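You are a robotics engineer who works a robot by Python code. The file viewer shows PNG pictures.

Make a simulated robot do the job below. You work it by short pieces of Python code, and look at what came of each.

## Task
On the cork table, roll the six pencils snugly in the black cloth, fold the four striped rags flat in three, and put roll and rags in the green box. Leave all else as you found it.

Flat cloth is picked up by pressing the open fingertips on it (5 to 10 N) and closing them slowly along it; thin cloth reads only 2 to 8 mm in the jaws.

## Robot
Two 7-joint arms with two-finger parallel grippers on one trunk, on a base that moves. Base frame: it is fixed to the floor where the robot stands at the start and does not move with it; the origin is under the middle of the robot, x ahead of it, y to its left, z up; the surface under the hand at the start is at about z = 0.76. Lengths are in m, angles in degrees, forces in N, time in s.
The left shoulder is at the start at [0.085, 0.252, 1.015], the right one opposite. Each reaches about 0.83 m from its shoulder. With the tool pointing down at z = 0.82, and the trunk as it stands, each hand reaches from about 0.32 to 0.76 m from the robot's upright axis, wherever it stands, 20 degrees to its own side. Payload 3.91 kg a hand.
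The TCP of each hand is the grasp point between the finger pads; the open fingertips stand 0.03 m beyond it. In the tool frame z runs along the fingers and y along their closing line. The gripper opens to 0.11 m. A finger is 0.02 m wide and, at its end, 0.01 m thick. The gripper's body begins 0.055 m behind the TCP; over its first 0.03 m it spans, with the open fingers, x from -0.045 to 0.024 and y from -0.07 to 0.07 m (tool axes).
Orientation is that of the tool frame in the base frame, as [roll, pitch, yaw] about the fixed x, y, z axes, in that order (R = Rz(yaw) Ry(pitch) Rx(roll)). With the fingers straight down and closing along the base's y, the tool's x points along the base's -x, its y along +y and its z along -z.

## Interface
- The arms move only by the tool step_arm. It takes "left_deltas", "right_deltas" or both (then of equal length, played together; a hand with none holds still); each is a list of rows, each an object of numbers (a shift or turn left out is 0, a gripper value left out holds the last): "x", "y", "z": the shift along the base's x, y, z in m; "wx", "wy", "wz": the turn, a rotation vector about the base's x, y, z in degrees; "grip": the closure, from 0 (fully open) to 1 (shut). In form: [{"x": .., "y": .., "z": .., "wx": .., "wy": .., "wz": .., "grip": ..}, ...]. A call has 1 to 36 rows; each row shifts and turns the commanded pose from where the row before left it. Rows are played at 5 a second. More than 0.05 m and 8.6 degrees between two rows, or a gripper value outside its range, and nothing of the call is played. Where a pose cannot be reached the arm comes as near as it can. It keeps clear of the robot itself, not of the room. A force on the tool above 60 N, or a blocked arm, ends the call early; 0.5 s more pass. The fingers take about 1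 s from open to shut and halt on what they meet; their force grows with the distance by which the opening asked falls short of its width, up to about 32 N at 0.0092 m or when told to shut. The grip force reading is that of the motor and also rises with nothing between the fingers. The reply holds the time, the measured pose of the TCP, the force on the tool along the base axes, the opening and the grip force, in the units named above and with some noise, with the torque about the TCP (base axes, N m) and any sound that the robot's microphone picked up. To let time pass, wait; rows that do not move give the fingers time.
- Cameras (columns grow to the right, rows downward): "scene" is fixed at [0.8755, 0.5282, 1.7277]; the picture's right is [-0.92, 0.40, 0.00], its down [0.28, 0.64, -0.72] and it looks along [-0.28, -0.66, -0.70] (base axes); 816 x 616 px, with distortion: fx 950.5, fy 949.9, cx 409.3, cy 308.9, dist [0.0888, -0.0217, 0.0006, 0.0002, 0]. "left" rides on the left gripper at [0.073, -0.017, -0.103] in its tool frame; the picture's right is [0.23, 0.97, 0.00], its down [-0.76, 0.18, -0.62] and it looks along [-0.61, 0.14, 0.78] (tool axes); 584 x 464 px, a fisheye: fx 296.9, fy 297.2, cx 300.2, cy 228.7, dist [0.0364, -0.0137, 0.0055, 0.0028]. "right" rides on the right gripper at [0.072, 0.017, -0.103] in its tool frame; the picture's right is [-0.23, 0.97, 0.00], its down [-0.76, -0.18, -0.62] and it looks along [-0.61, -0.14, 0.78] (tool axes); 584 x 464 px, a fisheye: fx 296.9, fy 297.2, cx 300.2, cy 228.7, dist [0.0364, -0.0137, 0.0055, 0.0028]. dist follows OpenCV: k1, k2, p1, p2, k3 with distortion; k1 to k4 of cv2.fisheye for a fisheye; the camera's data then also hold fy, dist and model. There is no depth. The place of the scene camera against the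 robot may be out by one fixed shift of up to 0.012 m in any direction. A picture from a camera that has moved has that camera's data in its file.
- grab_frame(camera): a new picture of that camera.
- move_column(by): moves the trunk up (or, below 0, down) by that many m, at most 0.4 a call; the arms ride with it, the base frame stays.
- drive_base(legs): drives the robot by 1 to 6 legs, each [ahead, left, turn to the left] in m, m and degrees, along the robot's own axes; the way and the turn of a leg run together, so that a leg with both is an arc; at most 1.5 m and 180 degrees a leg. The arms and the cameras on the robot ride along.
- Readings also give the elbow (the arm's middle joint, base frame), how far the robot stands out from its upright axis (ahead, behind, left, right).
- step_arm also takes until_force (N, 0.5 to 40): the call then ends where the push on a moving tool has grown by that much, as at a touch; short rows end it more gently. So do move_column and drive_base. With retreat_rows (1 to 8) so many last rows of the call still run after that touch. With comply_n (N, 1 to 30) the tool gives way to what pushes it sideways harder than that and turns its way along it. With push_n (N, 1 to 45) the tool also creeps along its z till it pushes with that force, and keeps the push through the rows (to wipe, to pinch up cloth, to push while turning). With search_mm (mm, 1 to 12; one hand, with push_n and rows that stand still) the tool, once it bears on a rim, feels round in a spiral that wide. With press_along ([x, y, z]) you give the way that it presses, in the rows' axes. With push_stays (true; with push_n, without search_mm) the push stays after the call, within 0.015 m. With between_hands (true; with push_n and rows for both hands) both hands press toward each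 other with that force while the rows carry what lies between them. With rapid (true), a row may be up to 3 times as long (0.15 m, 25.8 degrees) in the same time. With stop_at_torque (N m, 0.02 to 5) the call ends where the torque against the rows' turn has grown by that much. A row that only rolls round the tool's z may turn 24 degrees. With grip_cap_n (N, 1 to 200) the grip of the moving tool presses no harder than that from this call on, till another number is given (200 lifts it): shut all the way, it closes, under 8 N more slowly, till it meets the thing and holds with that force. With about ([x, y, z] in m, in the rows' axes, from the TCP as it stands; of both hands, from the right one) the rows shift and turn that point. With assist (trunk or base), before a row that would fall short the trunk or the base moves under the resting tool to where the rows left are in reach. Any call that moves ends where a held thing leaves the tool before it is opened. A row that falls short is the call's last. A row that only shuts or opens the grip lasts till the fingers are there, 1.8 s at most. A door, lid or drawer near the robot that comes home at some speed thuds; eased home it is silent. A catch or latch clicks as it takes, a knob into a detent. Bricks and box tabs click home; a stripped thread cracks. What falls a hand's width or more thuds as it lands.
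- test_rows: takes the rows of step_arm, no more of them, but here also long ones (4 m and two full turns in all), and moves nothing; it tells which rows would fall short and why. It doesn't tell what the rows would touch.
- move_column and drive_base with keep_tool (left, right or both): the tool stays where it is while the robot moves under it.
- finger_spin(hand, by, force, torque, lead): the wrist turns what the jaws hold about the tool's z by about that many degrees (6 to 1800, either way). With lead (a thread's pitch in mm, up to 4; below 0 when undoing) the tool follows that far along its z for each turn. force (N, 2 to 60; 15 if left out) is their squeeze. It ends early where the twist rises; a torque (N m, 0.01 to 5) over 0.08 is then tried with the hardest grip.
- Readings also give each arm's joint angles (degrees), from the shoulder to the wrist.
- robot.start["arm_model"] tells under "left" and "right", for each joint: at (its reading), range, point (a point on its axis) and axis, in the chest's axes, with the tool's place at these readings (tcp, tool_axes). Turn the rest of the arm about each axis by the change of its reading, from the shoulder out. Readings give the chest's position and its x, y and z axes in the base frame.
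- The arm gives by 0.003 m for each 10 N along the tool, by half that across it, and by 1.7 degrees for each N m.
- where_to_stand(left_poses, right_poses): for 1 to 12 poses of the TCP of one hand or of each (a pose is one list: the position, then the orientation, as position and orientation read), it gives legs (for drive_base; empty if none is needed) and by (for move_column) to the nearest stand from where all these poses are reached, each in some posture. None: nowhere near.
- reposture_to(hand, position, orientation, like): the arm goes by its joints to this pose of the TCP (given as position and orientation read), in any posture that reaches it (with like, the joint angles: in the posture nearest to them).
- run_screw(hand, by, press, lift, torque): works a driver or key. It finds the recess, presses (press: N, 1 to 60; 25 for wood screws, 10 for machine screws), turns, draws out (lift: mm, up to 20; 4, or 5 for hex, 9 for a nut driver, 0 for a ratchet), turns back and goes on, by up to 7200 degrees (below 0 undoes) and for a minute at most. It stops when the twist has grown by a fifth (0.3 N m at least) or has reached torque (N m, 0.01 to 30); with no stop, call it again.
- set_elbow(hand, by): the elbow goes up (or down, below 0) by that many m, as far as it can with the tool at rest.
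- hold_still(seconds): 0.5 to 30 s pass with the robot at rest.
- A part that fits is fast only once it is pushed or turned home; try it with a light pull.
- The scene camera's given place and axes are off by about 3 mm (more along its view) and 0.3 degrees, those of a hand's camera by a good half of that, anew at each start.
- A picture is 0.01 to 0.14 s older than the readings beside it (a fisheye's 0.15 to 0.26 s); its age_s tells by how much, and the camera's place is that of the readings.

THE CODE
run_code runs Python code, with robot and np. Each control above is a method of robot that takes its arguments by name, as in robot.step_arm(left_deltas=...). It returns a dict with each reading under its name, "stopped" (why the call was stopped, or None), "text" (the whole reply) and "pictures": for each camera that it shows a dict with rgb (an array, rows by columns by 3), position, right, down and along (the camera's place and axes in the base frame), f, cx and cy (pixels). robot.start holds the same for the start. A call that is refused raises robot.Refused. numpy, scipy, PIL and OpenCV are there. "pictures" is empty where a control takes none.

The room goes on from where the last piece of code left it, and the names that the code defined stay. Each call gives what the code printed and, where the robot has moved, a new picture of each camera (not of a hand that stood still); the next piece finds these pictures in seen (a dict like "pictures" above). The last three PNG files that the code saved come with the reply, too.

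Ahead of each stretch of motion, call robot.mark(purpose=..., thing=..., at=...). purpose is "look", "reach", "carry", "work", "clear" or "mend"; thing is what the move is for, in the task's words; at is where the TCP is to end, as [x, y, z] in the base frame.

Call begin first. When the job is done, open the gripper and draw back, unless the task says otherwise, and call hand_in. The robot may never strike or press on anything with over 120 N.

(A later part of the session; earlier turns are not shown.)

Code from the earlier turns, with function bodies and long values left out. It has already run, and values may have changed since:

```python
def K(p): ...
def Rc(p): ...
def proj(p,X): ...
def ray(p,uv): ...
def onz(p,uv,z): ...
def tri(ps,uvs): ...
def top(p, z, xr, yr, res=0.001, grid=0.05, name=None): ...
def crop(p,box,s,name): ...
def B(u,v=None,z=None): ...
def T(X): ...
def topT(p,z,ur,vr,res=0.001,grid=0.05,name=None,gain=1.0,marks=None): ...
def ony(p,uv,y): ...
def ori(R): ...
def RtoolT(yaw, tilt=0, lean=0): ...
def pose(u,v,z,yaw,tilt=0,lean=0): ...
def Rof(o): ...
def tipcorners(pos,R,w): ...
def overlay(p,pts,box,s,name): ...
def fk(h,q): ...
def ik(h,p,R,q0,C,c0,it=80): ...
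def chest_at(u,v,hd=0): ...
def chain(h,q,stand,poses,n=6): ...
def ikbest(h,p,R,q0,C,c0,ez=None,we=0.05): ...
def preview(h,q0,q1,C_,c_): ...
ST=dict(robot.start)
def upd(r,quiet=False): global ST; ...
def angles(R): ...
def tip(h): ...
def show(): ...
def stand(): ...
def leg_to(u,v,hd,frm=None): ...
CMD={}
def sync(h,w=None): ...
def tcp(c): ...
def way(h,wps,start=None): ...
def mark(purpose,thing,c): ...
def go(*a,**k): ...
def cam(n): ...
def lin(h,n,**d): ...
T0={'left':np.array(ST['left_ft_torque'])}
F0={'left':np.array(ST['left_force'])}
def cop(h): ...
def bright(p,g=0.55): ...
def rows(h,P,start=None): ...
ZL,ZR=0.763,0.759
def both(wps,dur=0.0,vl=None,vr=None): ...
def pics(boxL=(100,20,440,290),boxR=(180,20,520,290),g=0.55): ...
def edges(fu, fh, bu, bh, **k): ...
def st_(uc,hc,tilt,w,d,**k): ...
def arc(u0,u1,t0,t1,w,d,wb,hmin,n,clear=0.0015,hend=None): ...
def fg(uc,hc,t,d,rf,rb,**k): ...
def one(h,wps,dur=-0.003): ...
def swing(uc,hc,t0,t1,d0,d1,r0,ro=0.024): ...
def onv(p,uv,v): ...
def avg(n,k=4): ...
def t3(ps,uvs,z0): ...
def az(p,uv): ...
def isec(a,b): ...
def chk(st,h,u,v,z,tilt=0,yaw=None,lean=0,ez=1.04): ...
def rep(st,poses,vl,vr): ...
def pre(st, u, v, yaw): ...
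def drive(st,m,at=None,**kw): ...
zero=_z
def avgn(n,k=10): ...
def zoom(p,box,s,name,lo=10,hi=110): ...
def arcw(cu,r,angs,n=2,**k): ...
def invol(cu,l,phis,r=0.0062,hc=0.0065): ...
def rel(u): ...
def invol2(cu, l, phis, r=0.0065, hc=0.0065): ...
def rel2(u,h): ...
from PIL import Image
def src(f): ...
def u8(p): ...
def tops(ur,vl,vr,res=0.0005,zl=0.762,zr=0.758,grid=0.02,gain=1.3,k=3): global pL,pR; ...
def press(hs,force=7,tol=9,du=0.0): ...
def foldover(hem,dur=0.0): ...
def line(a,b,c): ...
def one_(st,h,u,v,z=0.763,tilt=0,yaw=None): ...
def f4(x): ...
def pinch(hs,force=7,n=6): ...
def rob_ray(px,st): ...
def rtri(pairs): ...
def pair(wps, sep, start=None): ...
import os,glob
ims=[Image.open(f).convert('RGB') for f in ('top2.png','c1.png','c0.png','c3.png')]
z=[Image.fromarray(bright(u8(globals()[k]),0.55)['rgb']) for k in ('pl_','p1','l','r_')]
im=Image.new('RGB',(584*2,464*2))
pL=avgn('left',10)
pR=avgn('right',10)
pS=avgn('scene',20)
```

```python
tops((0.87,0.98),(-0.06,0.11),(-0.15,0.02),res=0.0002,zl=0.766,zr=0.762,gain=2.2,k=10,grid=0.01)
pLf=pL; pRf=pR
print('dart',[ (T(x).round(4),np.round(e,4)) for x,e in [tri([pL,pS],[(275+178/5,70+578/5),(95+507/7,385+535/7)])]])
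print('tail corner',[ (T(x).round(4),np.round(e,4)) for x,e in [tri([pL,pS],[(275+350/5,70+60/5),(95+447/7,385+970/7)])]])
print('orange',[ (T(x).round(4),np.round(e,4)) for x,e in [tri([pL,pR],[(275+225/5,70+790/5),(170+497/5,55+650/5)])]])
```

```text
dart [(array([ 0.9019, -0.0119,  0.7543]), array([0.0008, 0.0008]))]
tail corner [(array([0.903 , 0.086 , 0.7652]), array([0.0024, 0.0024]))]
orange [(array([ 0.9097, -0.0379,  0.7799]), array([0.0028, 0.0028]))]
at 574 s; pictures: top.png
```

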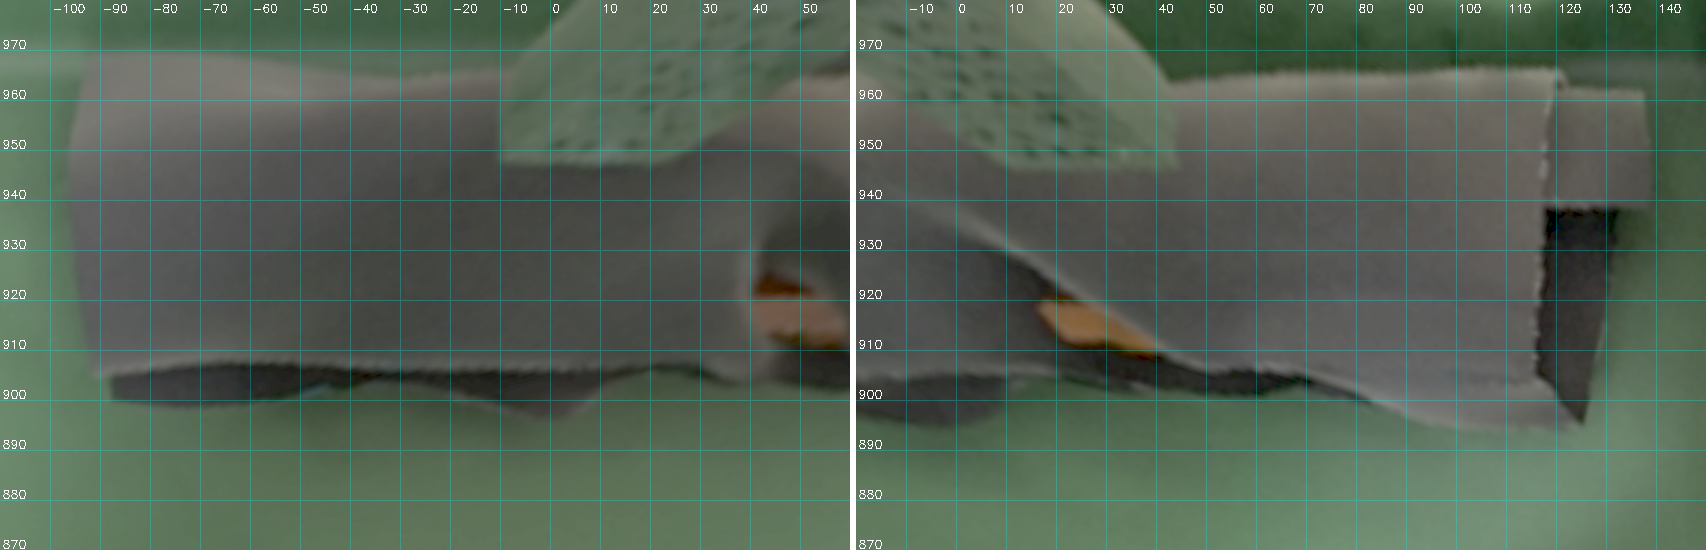

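```python
ZF={'left':ZL+0.0035,'right':ZR+0.0035}     # fingertip reading on one layer of cloth on the box floor (to be felt)
def pinpose(h,up,x,hf,dz=0.0,**k):
    # near finger's outer edge on the floor at up; far finger's inner edge x ahead of it and hf above the floor
    t=np.arctan2(hf,x); r=np.hypot(x,hf); w=r-0.010; m=0.010+w/2
    return dict(u=up+m*np.cos(t),z=ZF[h]+dz+m*np.sin(t),tilt=-np.degrees(t),w=w,**k)
p0_=pinpose('left',0.8950,0.012,0.013,dz=0.004)
print(p0_)
L=[dict(u=0.875,v=0.025,z=ZL+0.055,tilt=-30,w=0.03,n=4),dict(u=p0_['u']-0.004,v=0.002,z=p0_['z']+0.010,tilt=p0_['tilt'],w=p0_['w'],n=4),dict(**p0_,n=3),dict(n=1)]
R=[dict(u=0.875,v=-0.115,z=ZR+0.075,tilt=-15,n=4),dict(u=0.885,v=-0.128,z=ZR+0.062,tilt=-20,w=0.09,n=4)]
go(L=L,R=R,test=True)
```

```text
{'u': np.float64(0.9043914005136654), 'z': np.float64(0.7806740172231375), 'tilt': np.float64(-47.29061004263853), 'w': np.float64(0.0076918060129541315)}
every row is in reach
at 574 s; pictures: scene
```

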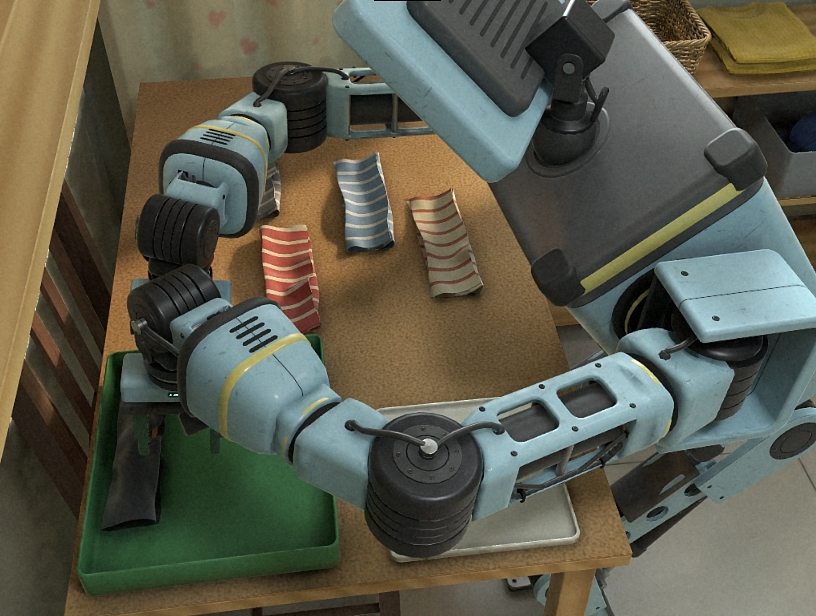

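```python
print(CMD)
print(L); print(R); print(p0_)
tops((0.82,1.0),(0.18,-0.04),(0.02,-0.18),0.0003,0.775,0.772,grid=0.02) if False else None
```

```text
{'left': array([ 0.86548631,  0.0451487 ,  0.84834322, 90.00028065, -8.15415532,  0.        ,  0.066     ]), 'right': array([  0.86451369,  -0.0751487 ,   0.84365678, -90.00028065,  -7.84584468,   0.        ,   0.066     ])}
[{'u': 0.875, 'v': 0.025, 'z': 0.8180000000000001, 'tilt': -30, 'w': 0.03, 'n': 4}, {'u': np.float64(0.9003914005136654), 'v': 0.002, 'z': np.float64(0.7906740172231375), 'tilt': np.float64(-47.29061004263853), 'w': np.float64(0.0076918060129541315), 'n': 4}, {'u': np.float64(0.9043914005136654), 'z': np.float64(0.7806740172231375), 'tilt': np.float64(-47.29061004263853), 'w': np.float64(0.0076918060129541315), 'n': 3}, {'n': 1}]
[{'u': 0.875, 'v': -0.115, 'z': 0.834, 'tilt': -15, 'n': 4}, {'u': 0.885, 'v': -0.128, 'z': 0.821, 'tilt': -20, 'w': 0.09, 'n': 4}]
{'u': np.float64(0.9043914005136654), 'z': np.float64(0.7806740172231375), 'tilt': np.float64(-47.29061004263853), 'w': np.float64(0.0076918060129541315)}
at 574 s; pictures: none, as the robot has not moved
```

```python
tops((0.84,0.99),(-0.04,0.14),(-0.17,0.01),0.0003,0.780,0.776,0.02,2.0)
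Image.fromarray(pL['rgb']).resize((1168,928),Image.LANCZOS).save('l.png')
s=u8(avgn('scene',3)); Image.fromarray(s['rgb']).save('s.png')
print(ZF)
```

```text
{'left': 0.7665, 'right': 0.7625}
at 574 s; pictures: top.png, l.png, s.png
```

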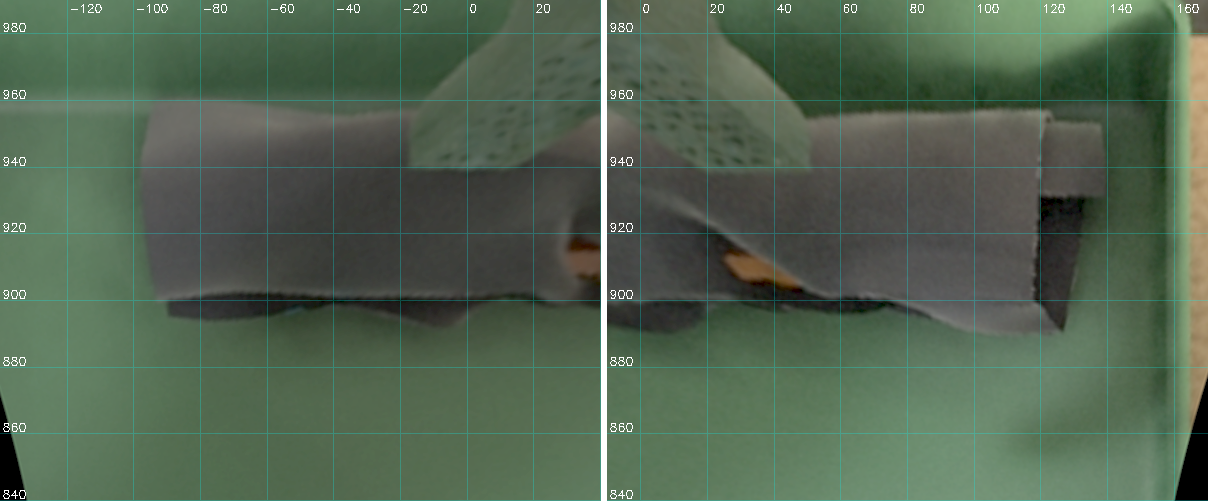

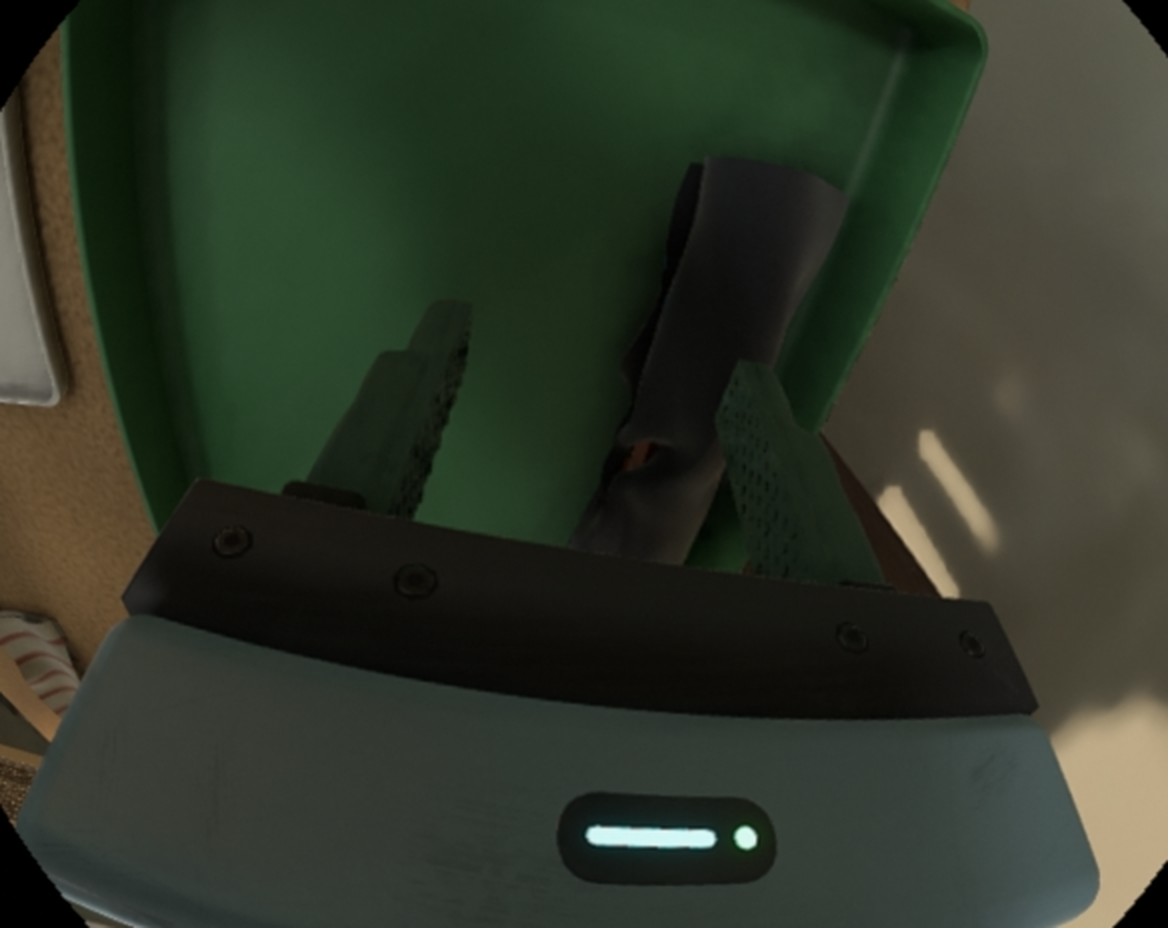

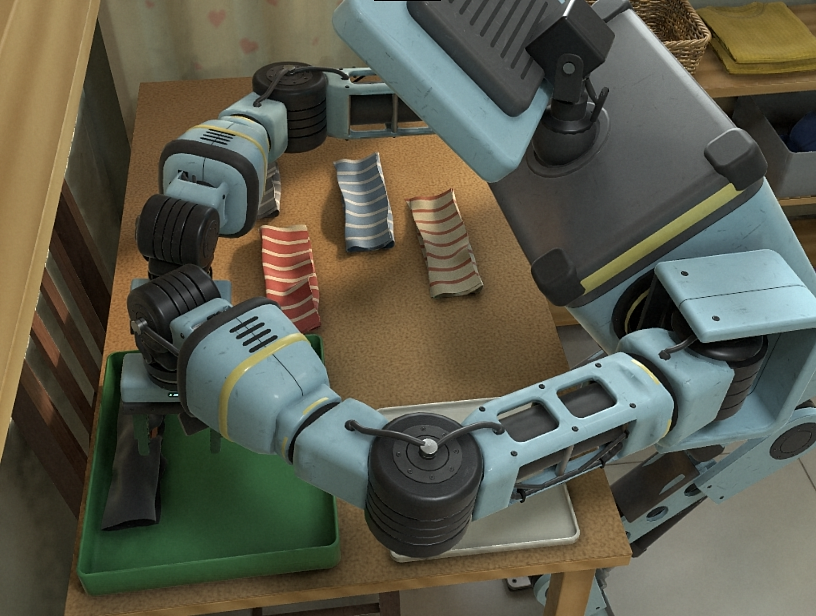

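```python
zero()
r=go(L=L,R=R,m=('mend','black cloth roll'),grip_cap_n=200)
tops((0.84,0.99),(-0.04,0.14),(-0.17,0.03),0.0003,0.772,0.768,0.02,2.0)
Image.fromarray(pR['rgb']).resize((1168,928),Image.LANCZOS).save('r.png')
Image.fromarray(pL['rgb']).resize((1168,928),Image.LANCZOS).save('l.png')
```

```text
['stops so far: 1']
 t=577.3 left tip [0.9047 0.0024 0.7805] err [ 0.3  0.4 -0.2] ang [ 90.  -47.4   0.2] w 0.0083 gf 0.1 F [-0.6 -1.   0. ] q [119  24 -98 100  35 -70  -7]
 t=577.3 right tip [ 0.8845 -0.1276  0.8209] err [-0.5  0.4 -0.1] ang [-90.1 -19.9  -0. ] w 0.0902 gf 0.0 F [ 0.5 -0.3 -0.1] q [126  20 -89  89  72 -86 -14]
at 577 s; pictures: scene, right, left, top.png, r.png, l.png
```

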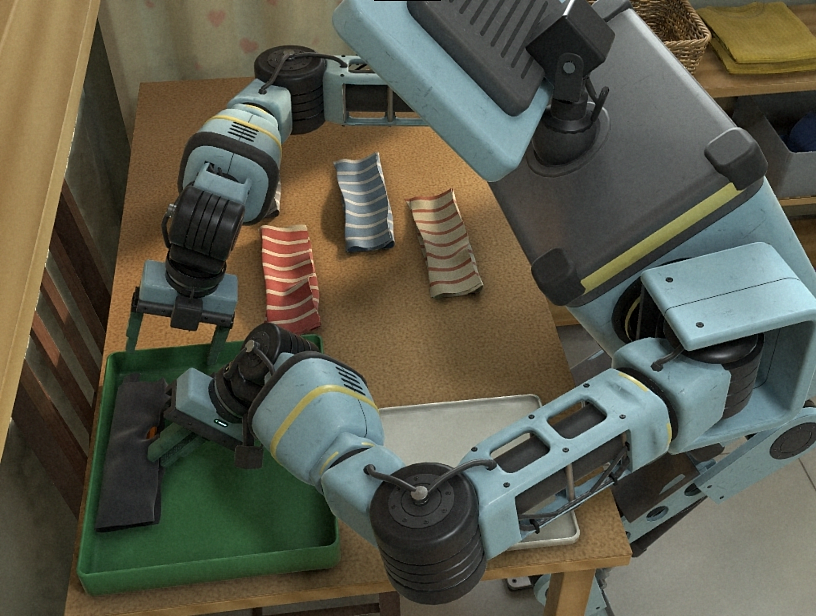

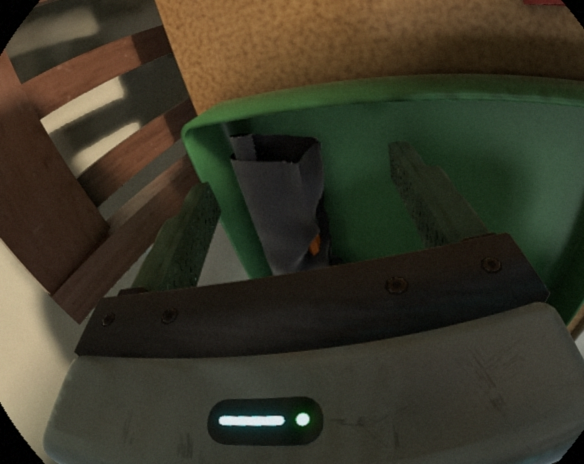

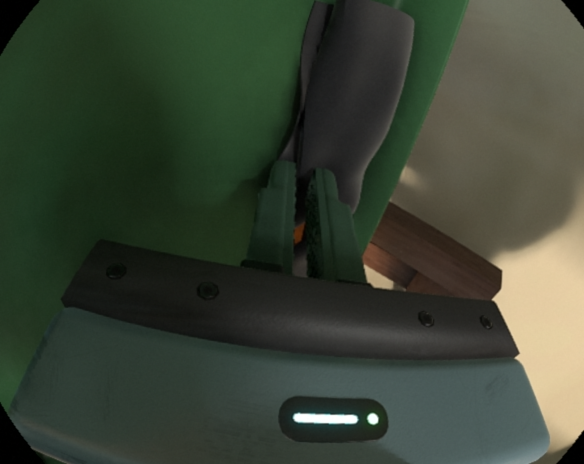

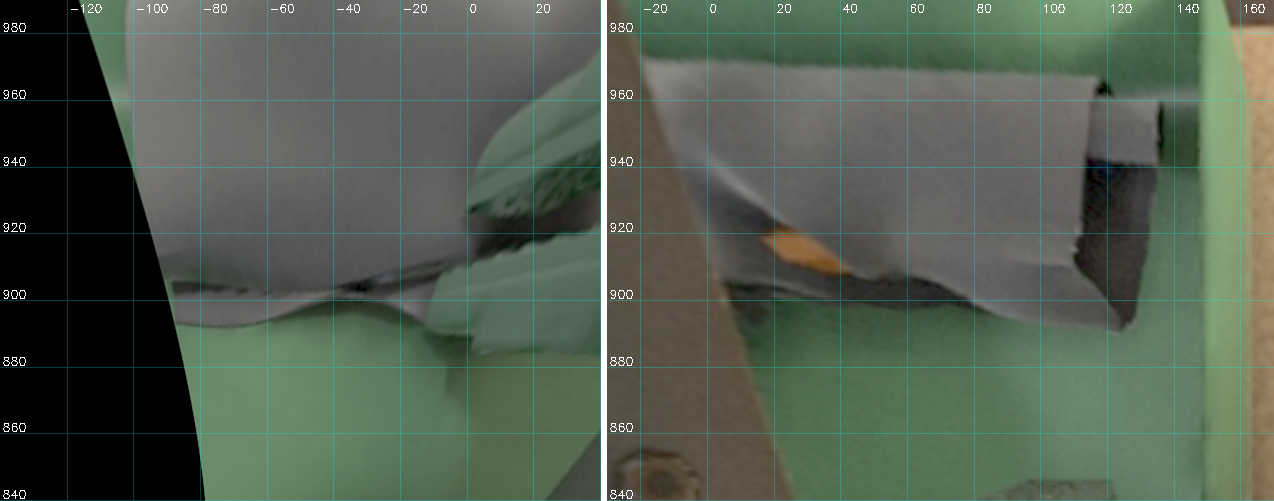

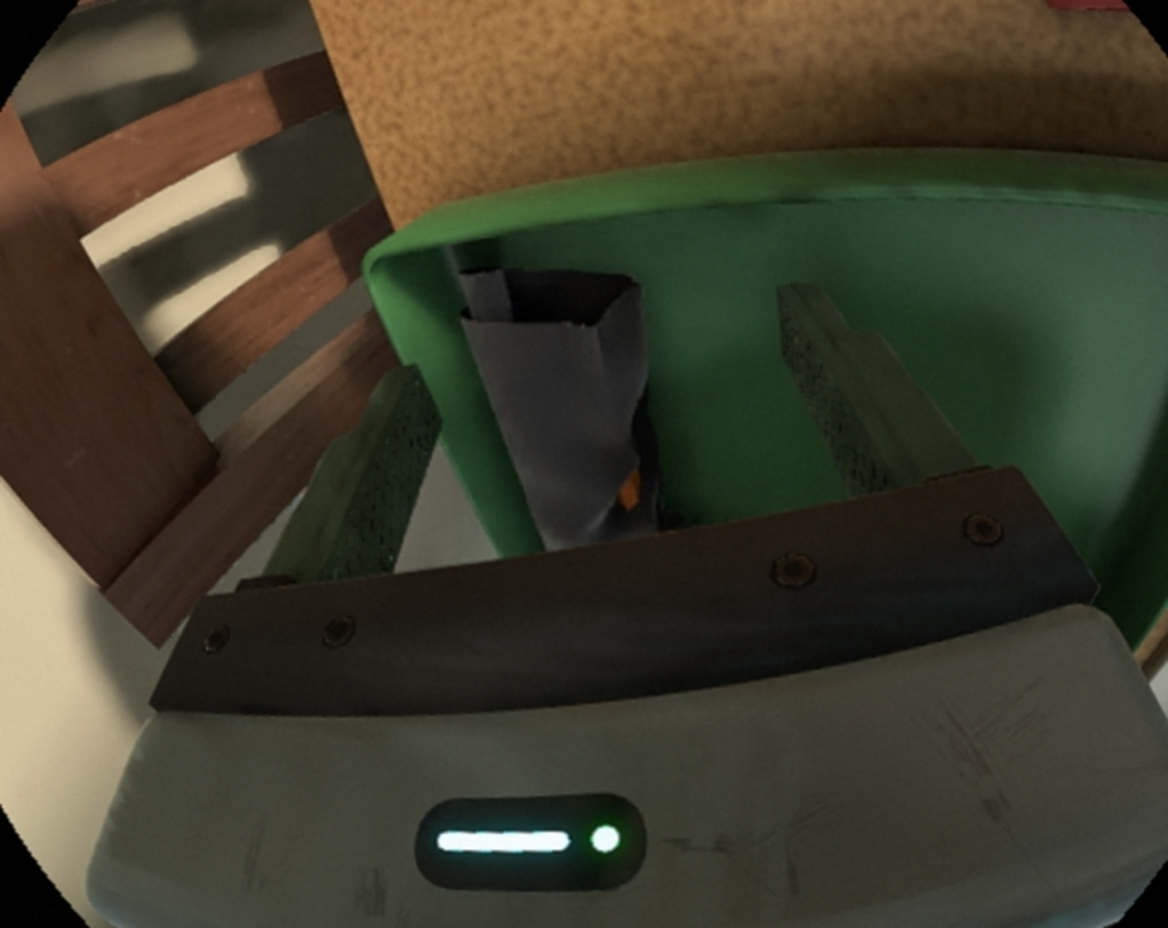

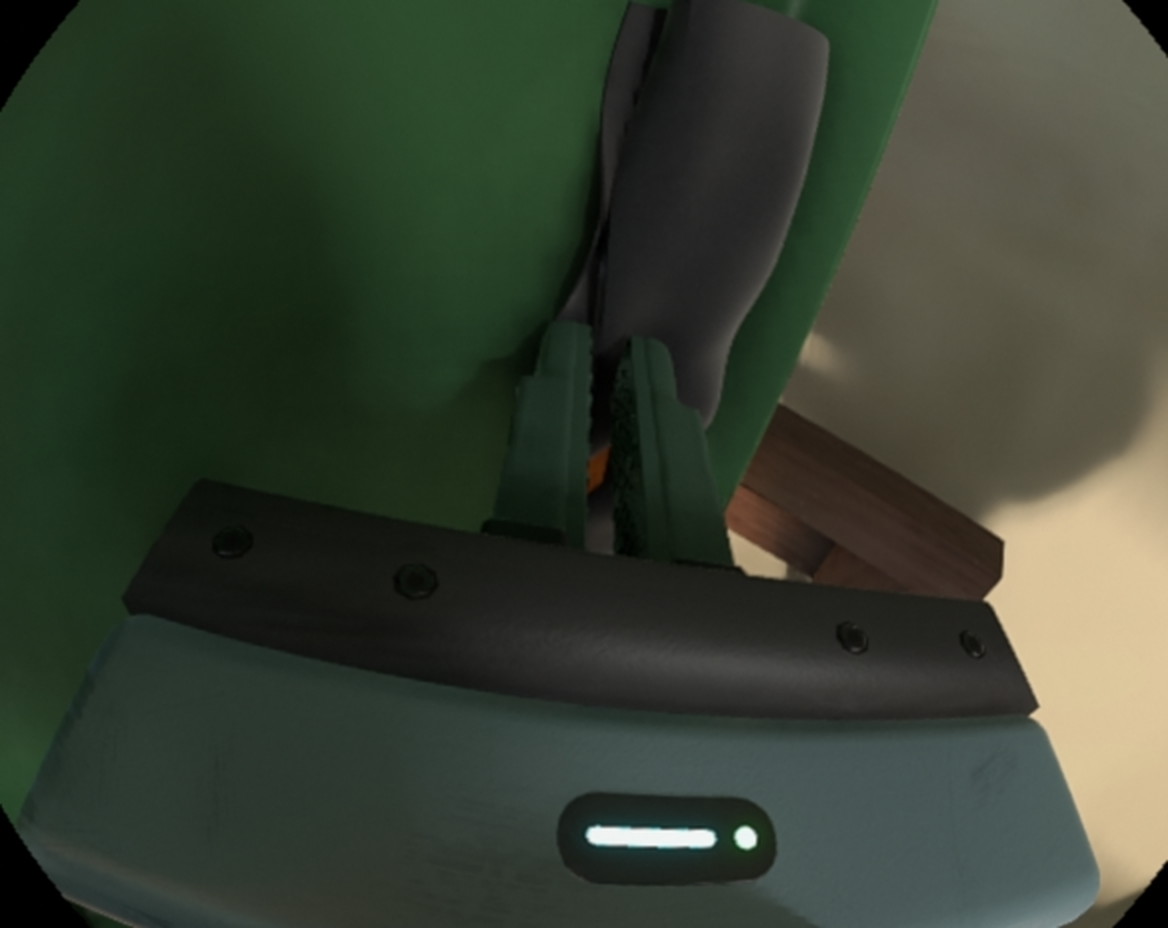

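```python
zero()
r=go(L=[dict(du=0.002,dz=-0.002,n=1),dict(n=5)],push_n=3,press_along=[0,0,-1],m=('mend','black cloth roll'))
print(T(np.array(ST['left_force'])-F0['left']),T(np.array(ST['left_ft_torque'])-T0['left']))
pL=u8(avgn('left',3)); zoom(pL,(200,0,460,290),4,'l.png',0,130)
pR=u8(avgn('right',3)); zoom(pR,(200,110,400,300),5,'r.png',0,130)
```

```text
['stops so far: 1']
 t=579.0 left tip [0.9062 0.0019 0.7765] err [0. 0. 0.] ang [ 90.  -47.5   0.1] w 0.0078 gf 0.0 F [-1.2 -0.5  2.9] q [119  24 -98 100  35 -69  -7]
[-0.54825535  0.4684187   2.9       ] [-0.01652156 -0.01506778 -0.01      ]
at 579 s; pictures: scene, left, l.png, r.png
```

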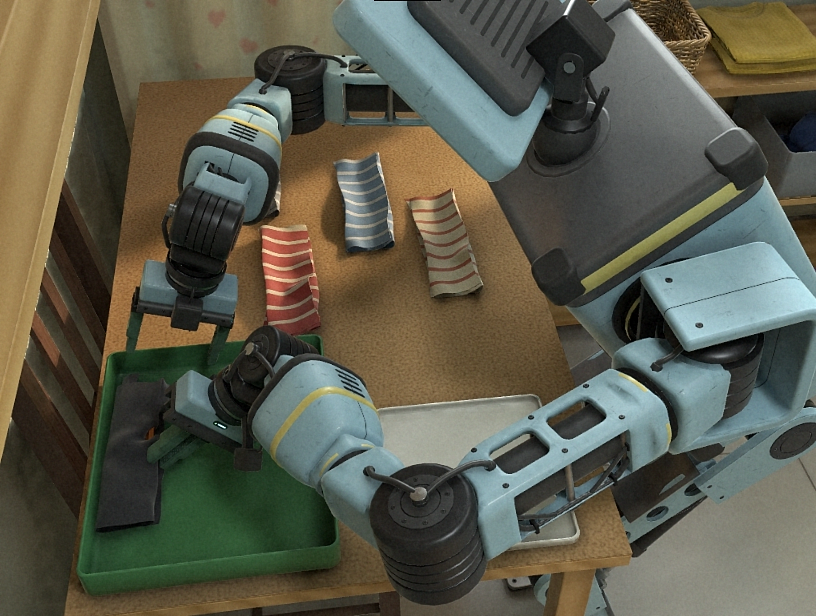

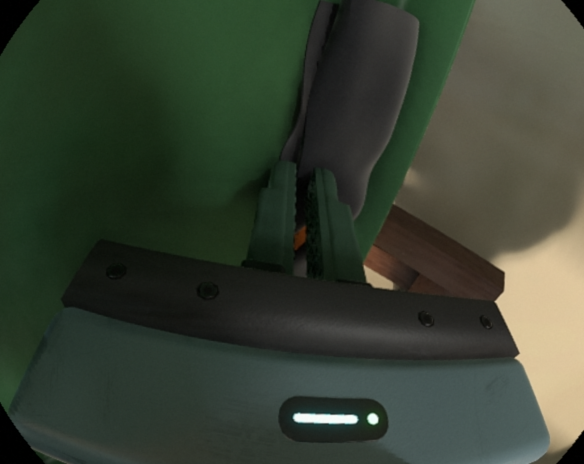

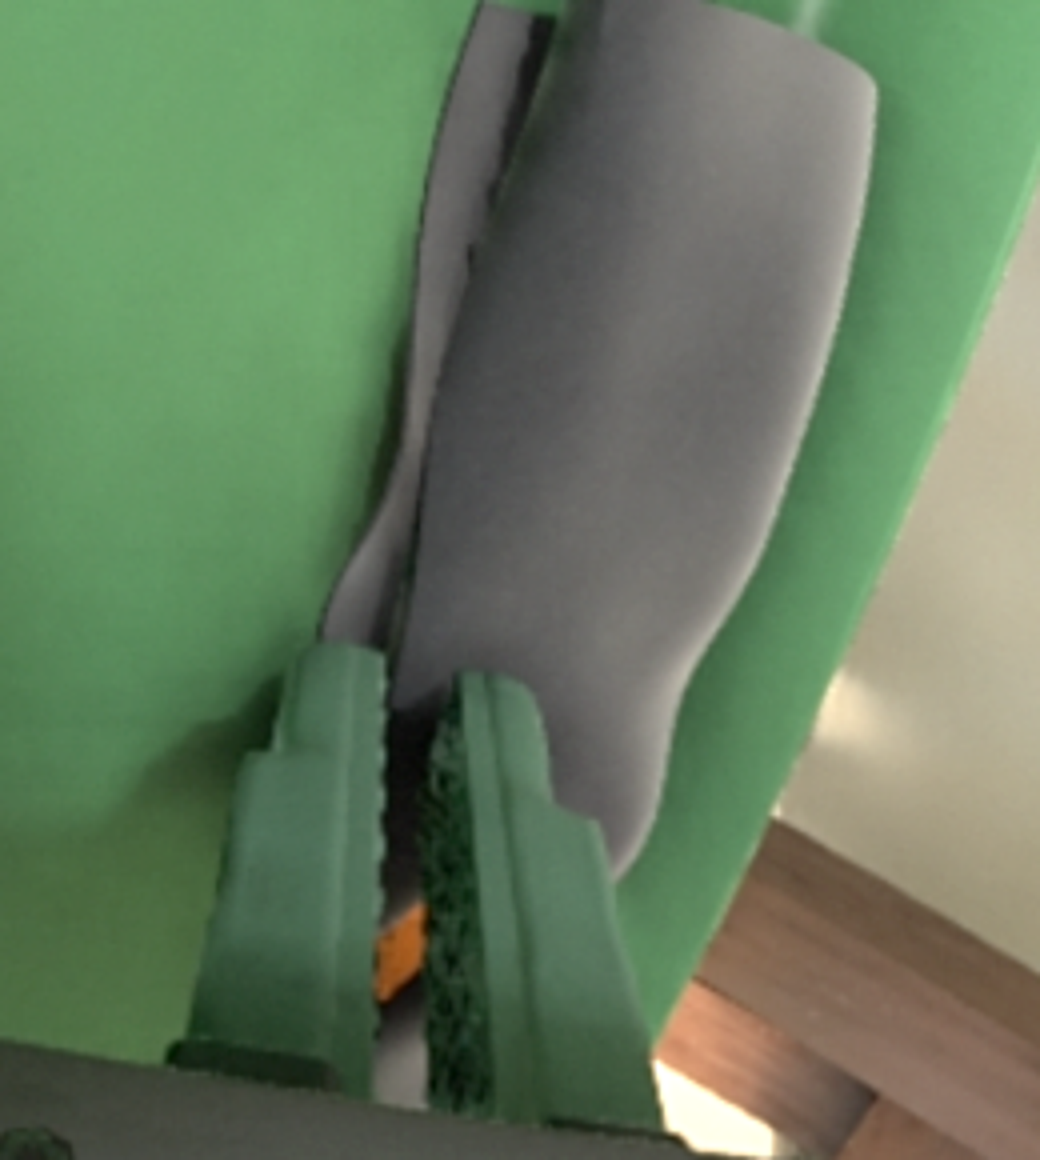

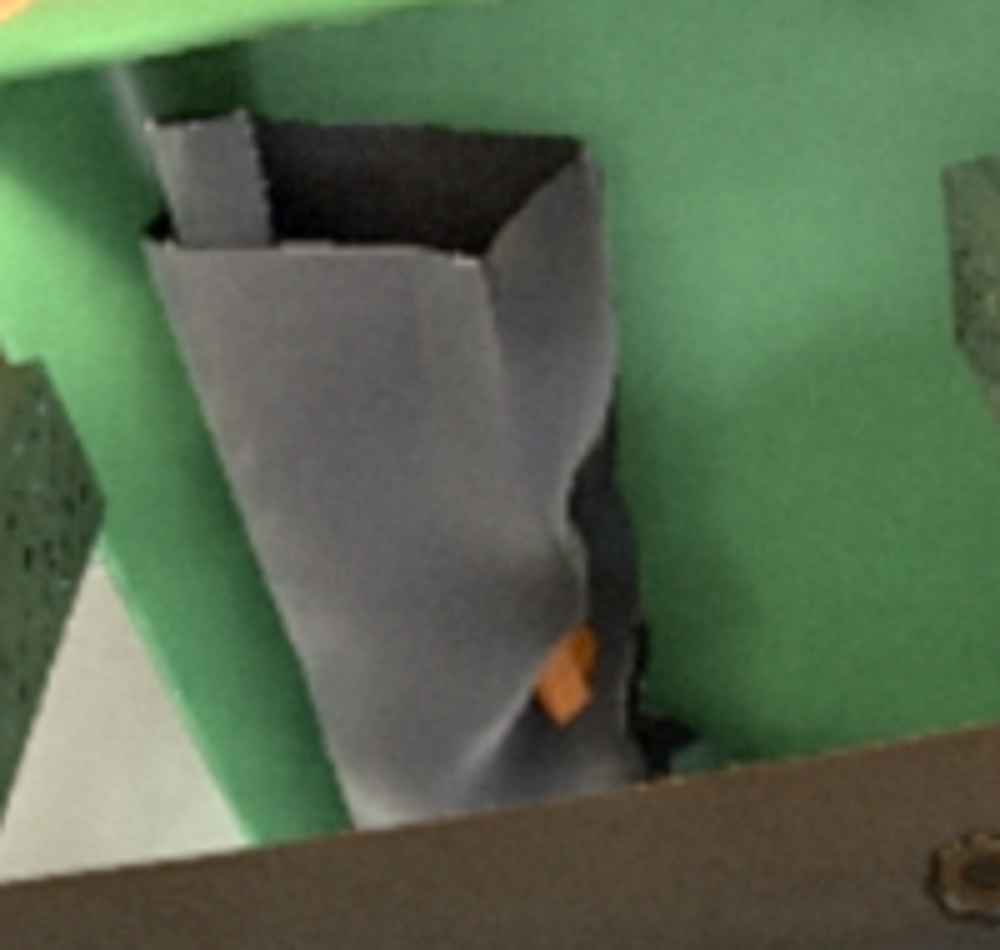

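```python
up0=0.897
wps=[pinpose('left',up0-0.002,0.017,0.014,n=3),pinpose('left',up0-0.007,0.025,0.014,n=3),pinpose('left',up0-0.014,0.036,0.0135,n=3),dict(n=1)]
print(wps)
r=go(L=wps,push_n=3,press_along=[0,0,-1])
print(T(np.array(ST['left_force'])-F0['left']),T(np.array(ST['left_ft_torque'])-T0['left']))
pL=u8(avgn('left',3)); zoom(pL,(200,0,460,290),4,'l.png',0,130)
pR=u8(avgn('right',3)); zoom(pR,(200,110,400,300),5,'r.png',0,130)
```

```text
[{'u': np.float64(0.9073596511780853), 'z': np.float64(0.7766785362643055), 'tilt': np.float64(-39.472459848343824), 'w': np.float64(0.012022715545545242), 'n': 3}, {'u': np.float64(0.9068625300797486), 'z': np.float64(0.7759430168446592), 'tilt': np.float64(-29.248826336546973), 'w': np.float64(0.018653097563788808), 'n': 3}, {'u': np.float64(0.9056816458878453), 'z': np.float64(0.7750056172079419), 'tilt': np.float64(-20.556045219583467), 'w': np.float64(0.028448016853928886), 'n': 3}, {'n': 1}]
   ['stops so far: 1']
 t=581.7 left tip [0.9059 0.0019 0.7741] err [0. 0. 0.] ang [ 90.3 -20.5  -0.2] w 0.0263 gf 0.0 F [ 0.1 -0.4  3.4] q [121  17 -91  79  70 -76 -32]
[0.7570841  0.62993942 3.4       ] [ 0.01797533  0.04665713 -0.08      ]
at 582 s; pictures: scene, left, l.png, r.png
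```

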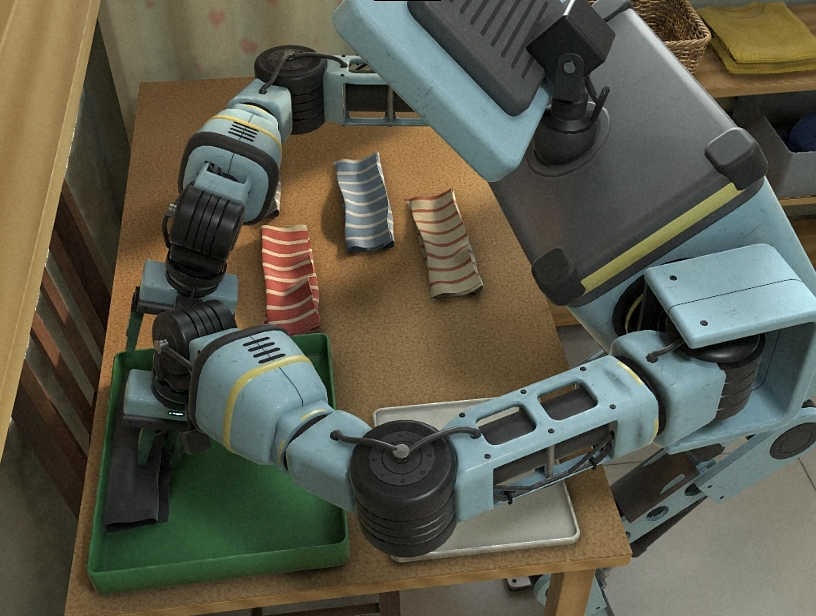

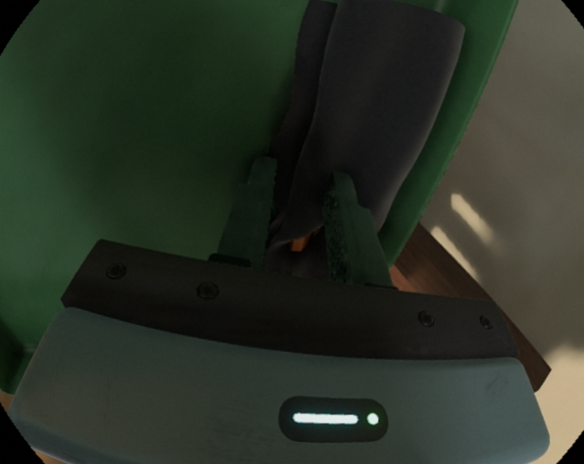

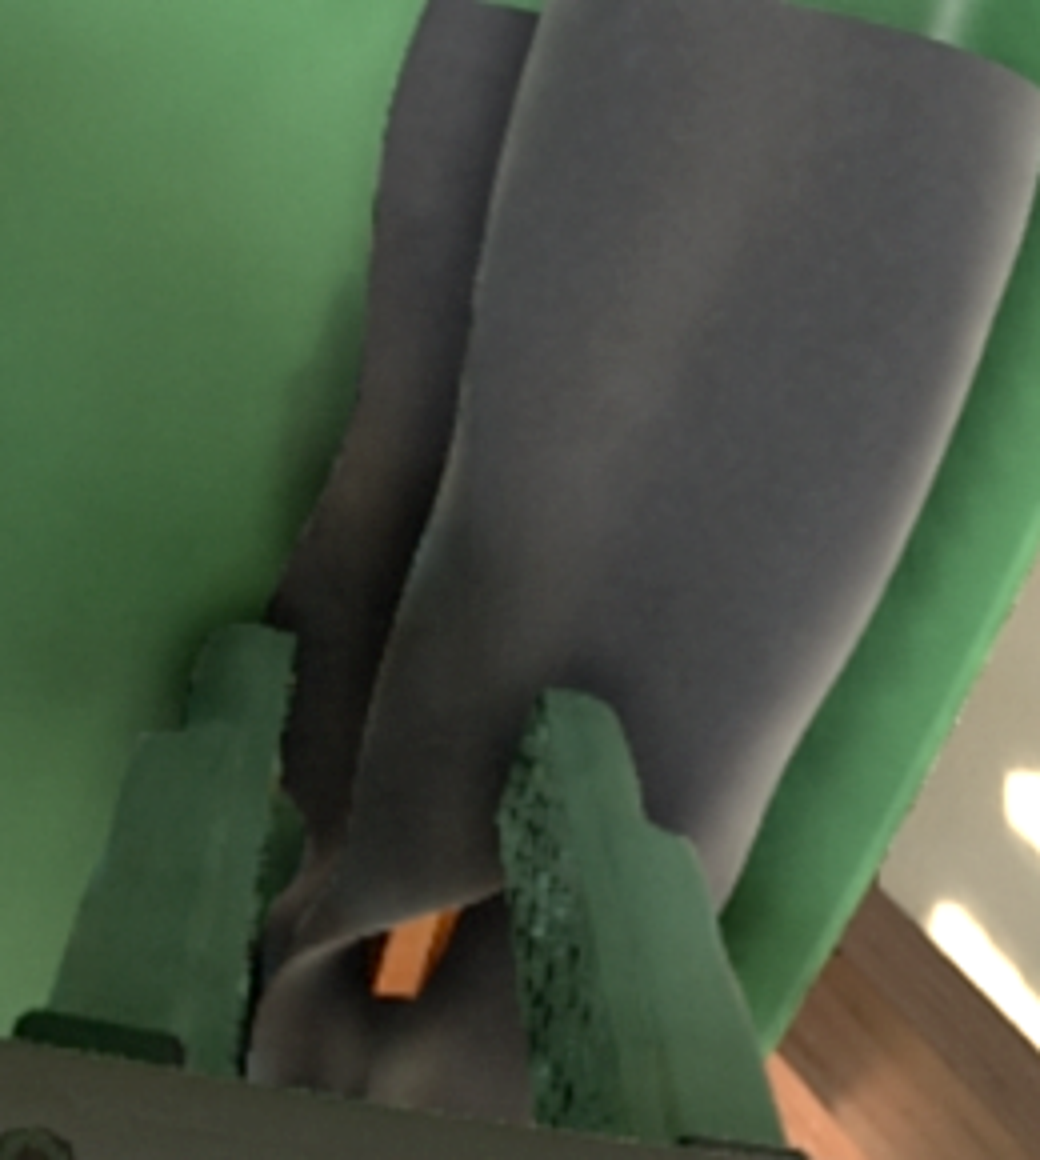

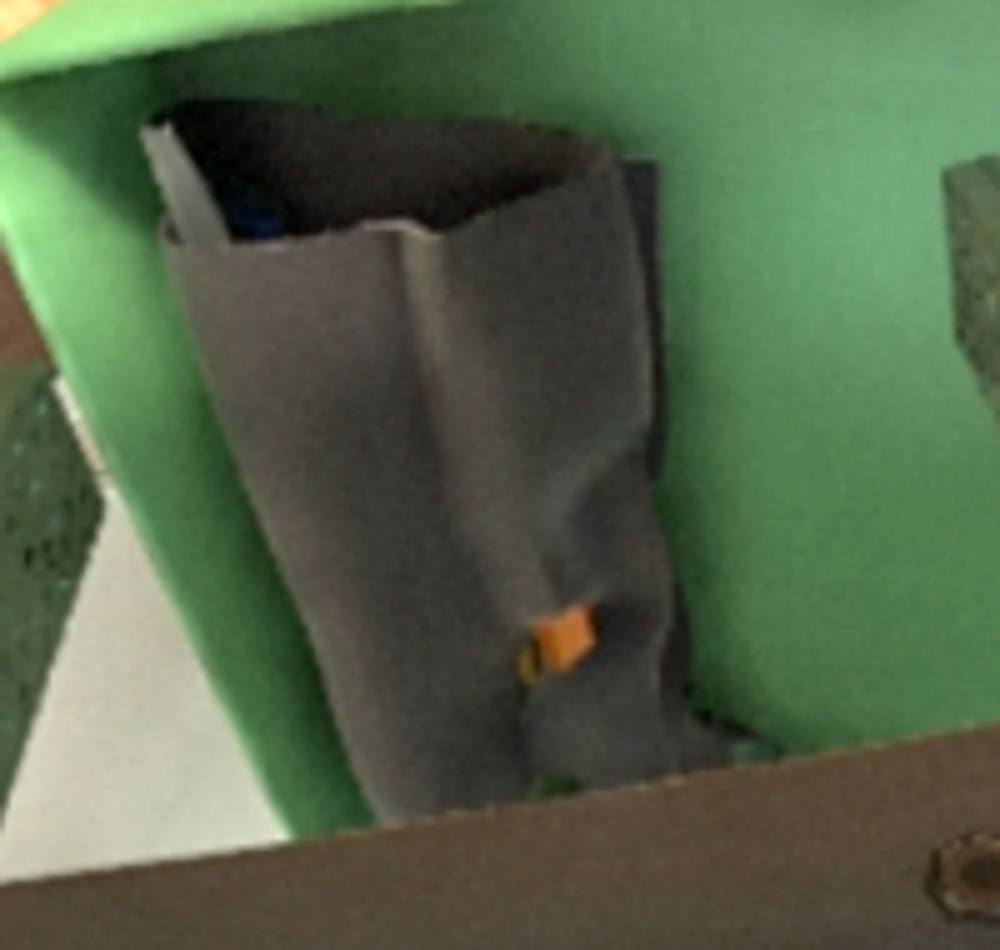

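```python
s2=u8(avgn('scene',3))
for nm,px in (('before',[(82,577),(339,549),(108,353),(322,337)]),('now',[(90,574),(348,547),(116,352),(329,335)])):
    print(nm,[T(onz(s2,p,0.805)).round(3) for p in px])
a=np.hstack([s['rgb'][320:616,60:380],s2['rgb'][320:616,60:380]])
Image.fromarray(a).resize((1280,592),Image.LANCZOS).save('s.png')
tops((0.84,0.99),(-0.04,0.14),(-0.17,0.03),0.0003,0.768,0.764,0.02,2.0)
```

```text
before [array([[0.973, 0.167, 0.805]]), array([[0.7  , 0.173, 0.805]]), array([[ 0.978, -0.162,  0.805]]), array([[ 0.697, -0.154,  0.805]])]
now [array([[0.965, 0.165, 0.805]]), array([[0.69 , 0.172, 0.805]]), array([[ 0.967, -0.163,  0.805]]), array([[ 0.687, -0.156,  0.805]])]
at 582 s; pictures: s.png, top.png
```

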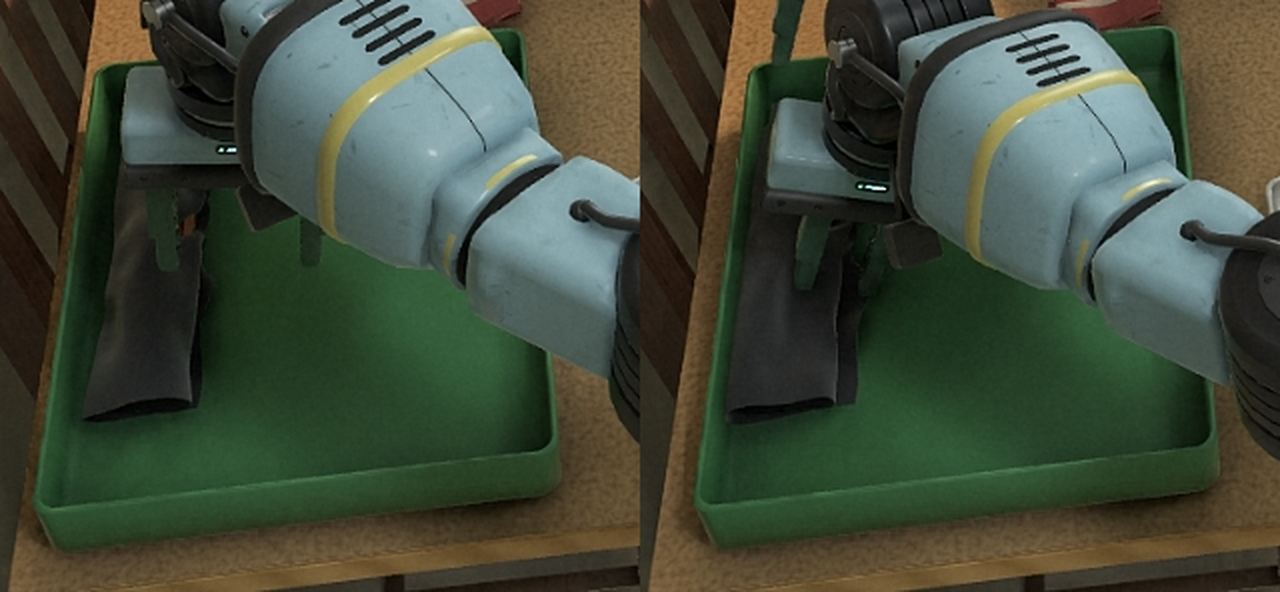

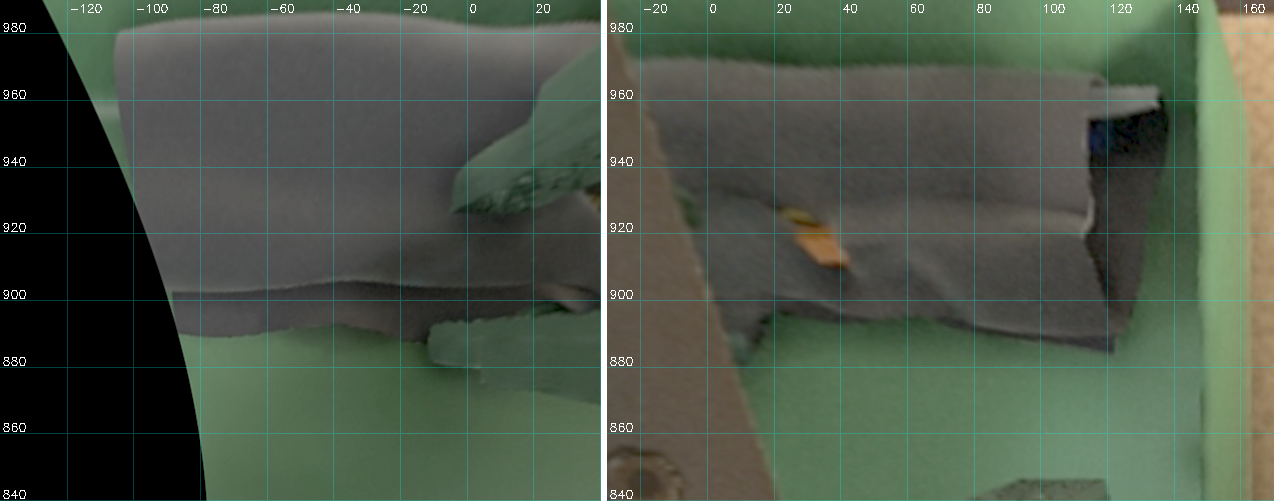

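```python
zero(('right',))
r=go(R=[dict(u=0.858,z=0.800,n=3),dict(u=0.852,z=0.783,n=3),dict(n=1)],m=('mend','green box (steady it)'))
zero(('right',))
r=go(R=[dict(dz=-0.002,n=1),dict(n=5)],push_n=9,press_along=[0,0,-1],push_stays=True)
print(ST['left_force'],tip('left'))
pR=u8(avgn('right',3)); zoom(pR,(150,80,420,300),4,'r.png',0,130)
```

```text
['stops so far: 1']
 t=583.4 right tip [ 0.8517 -0.1276  0.7833] err [-0.3  0.4  0.3] ang [-90.1 -19.9  -0. ] w 0.0902 gf 0.0 F [ 0.5 -0.3 -0.2] q [124  22 -92  97  69 -85  -7]
   ['stops so far: 1']
 t=584.8 right tip [ 0.8514 -0.1276  0.7798] err [0. 0. 0.] ang [-90.  -19.3   0. ] w 0.0900 gf 0.1 F [-0.5 -0.5  8.2] q [123  22 -92  96  69 -84  -8]
[1.1, -1.0, 3.2] [0.90559094 0.00167537 0.7746186 ]
at 585 s; pictures: scene, right, r.png
```

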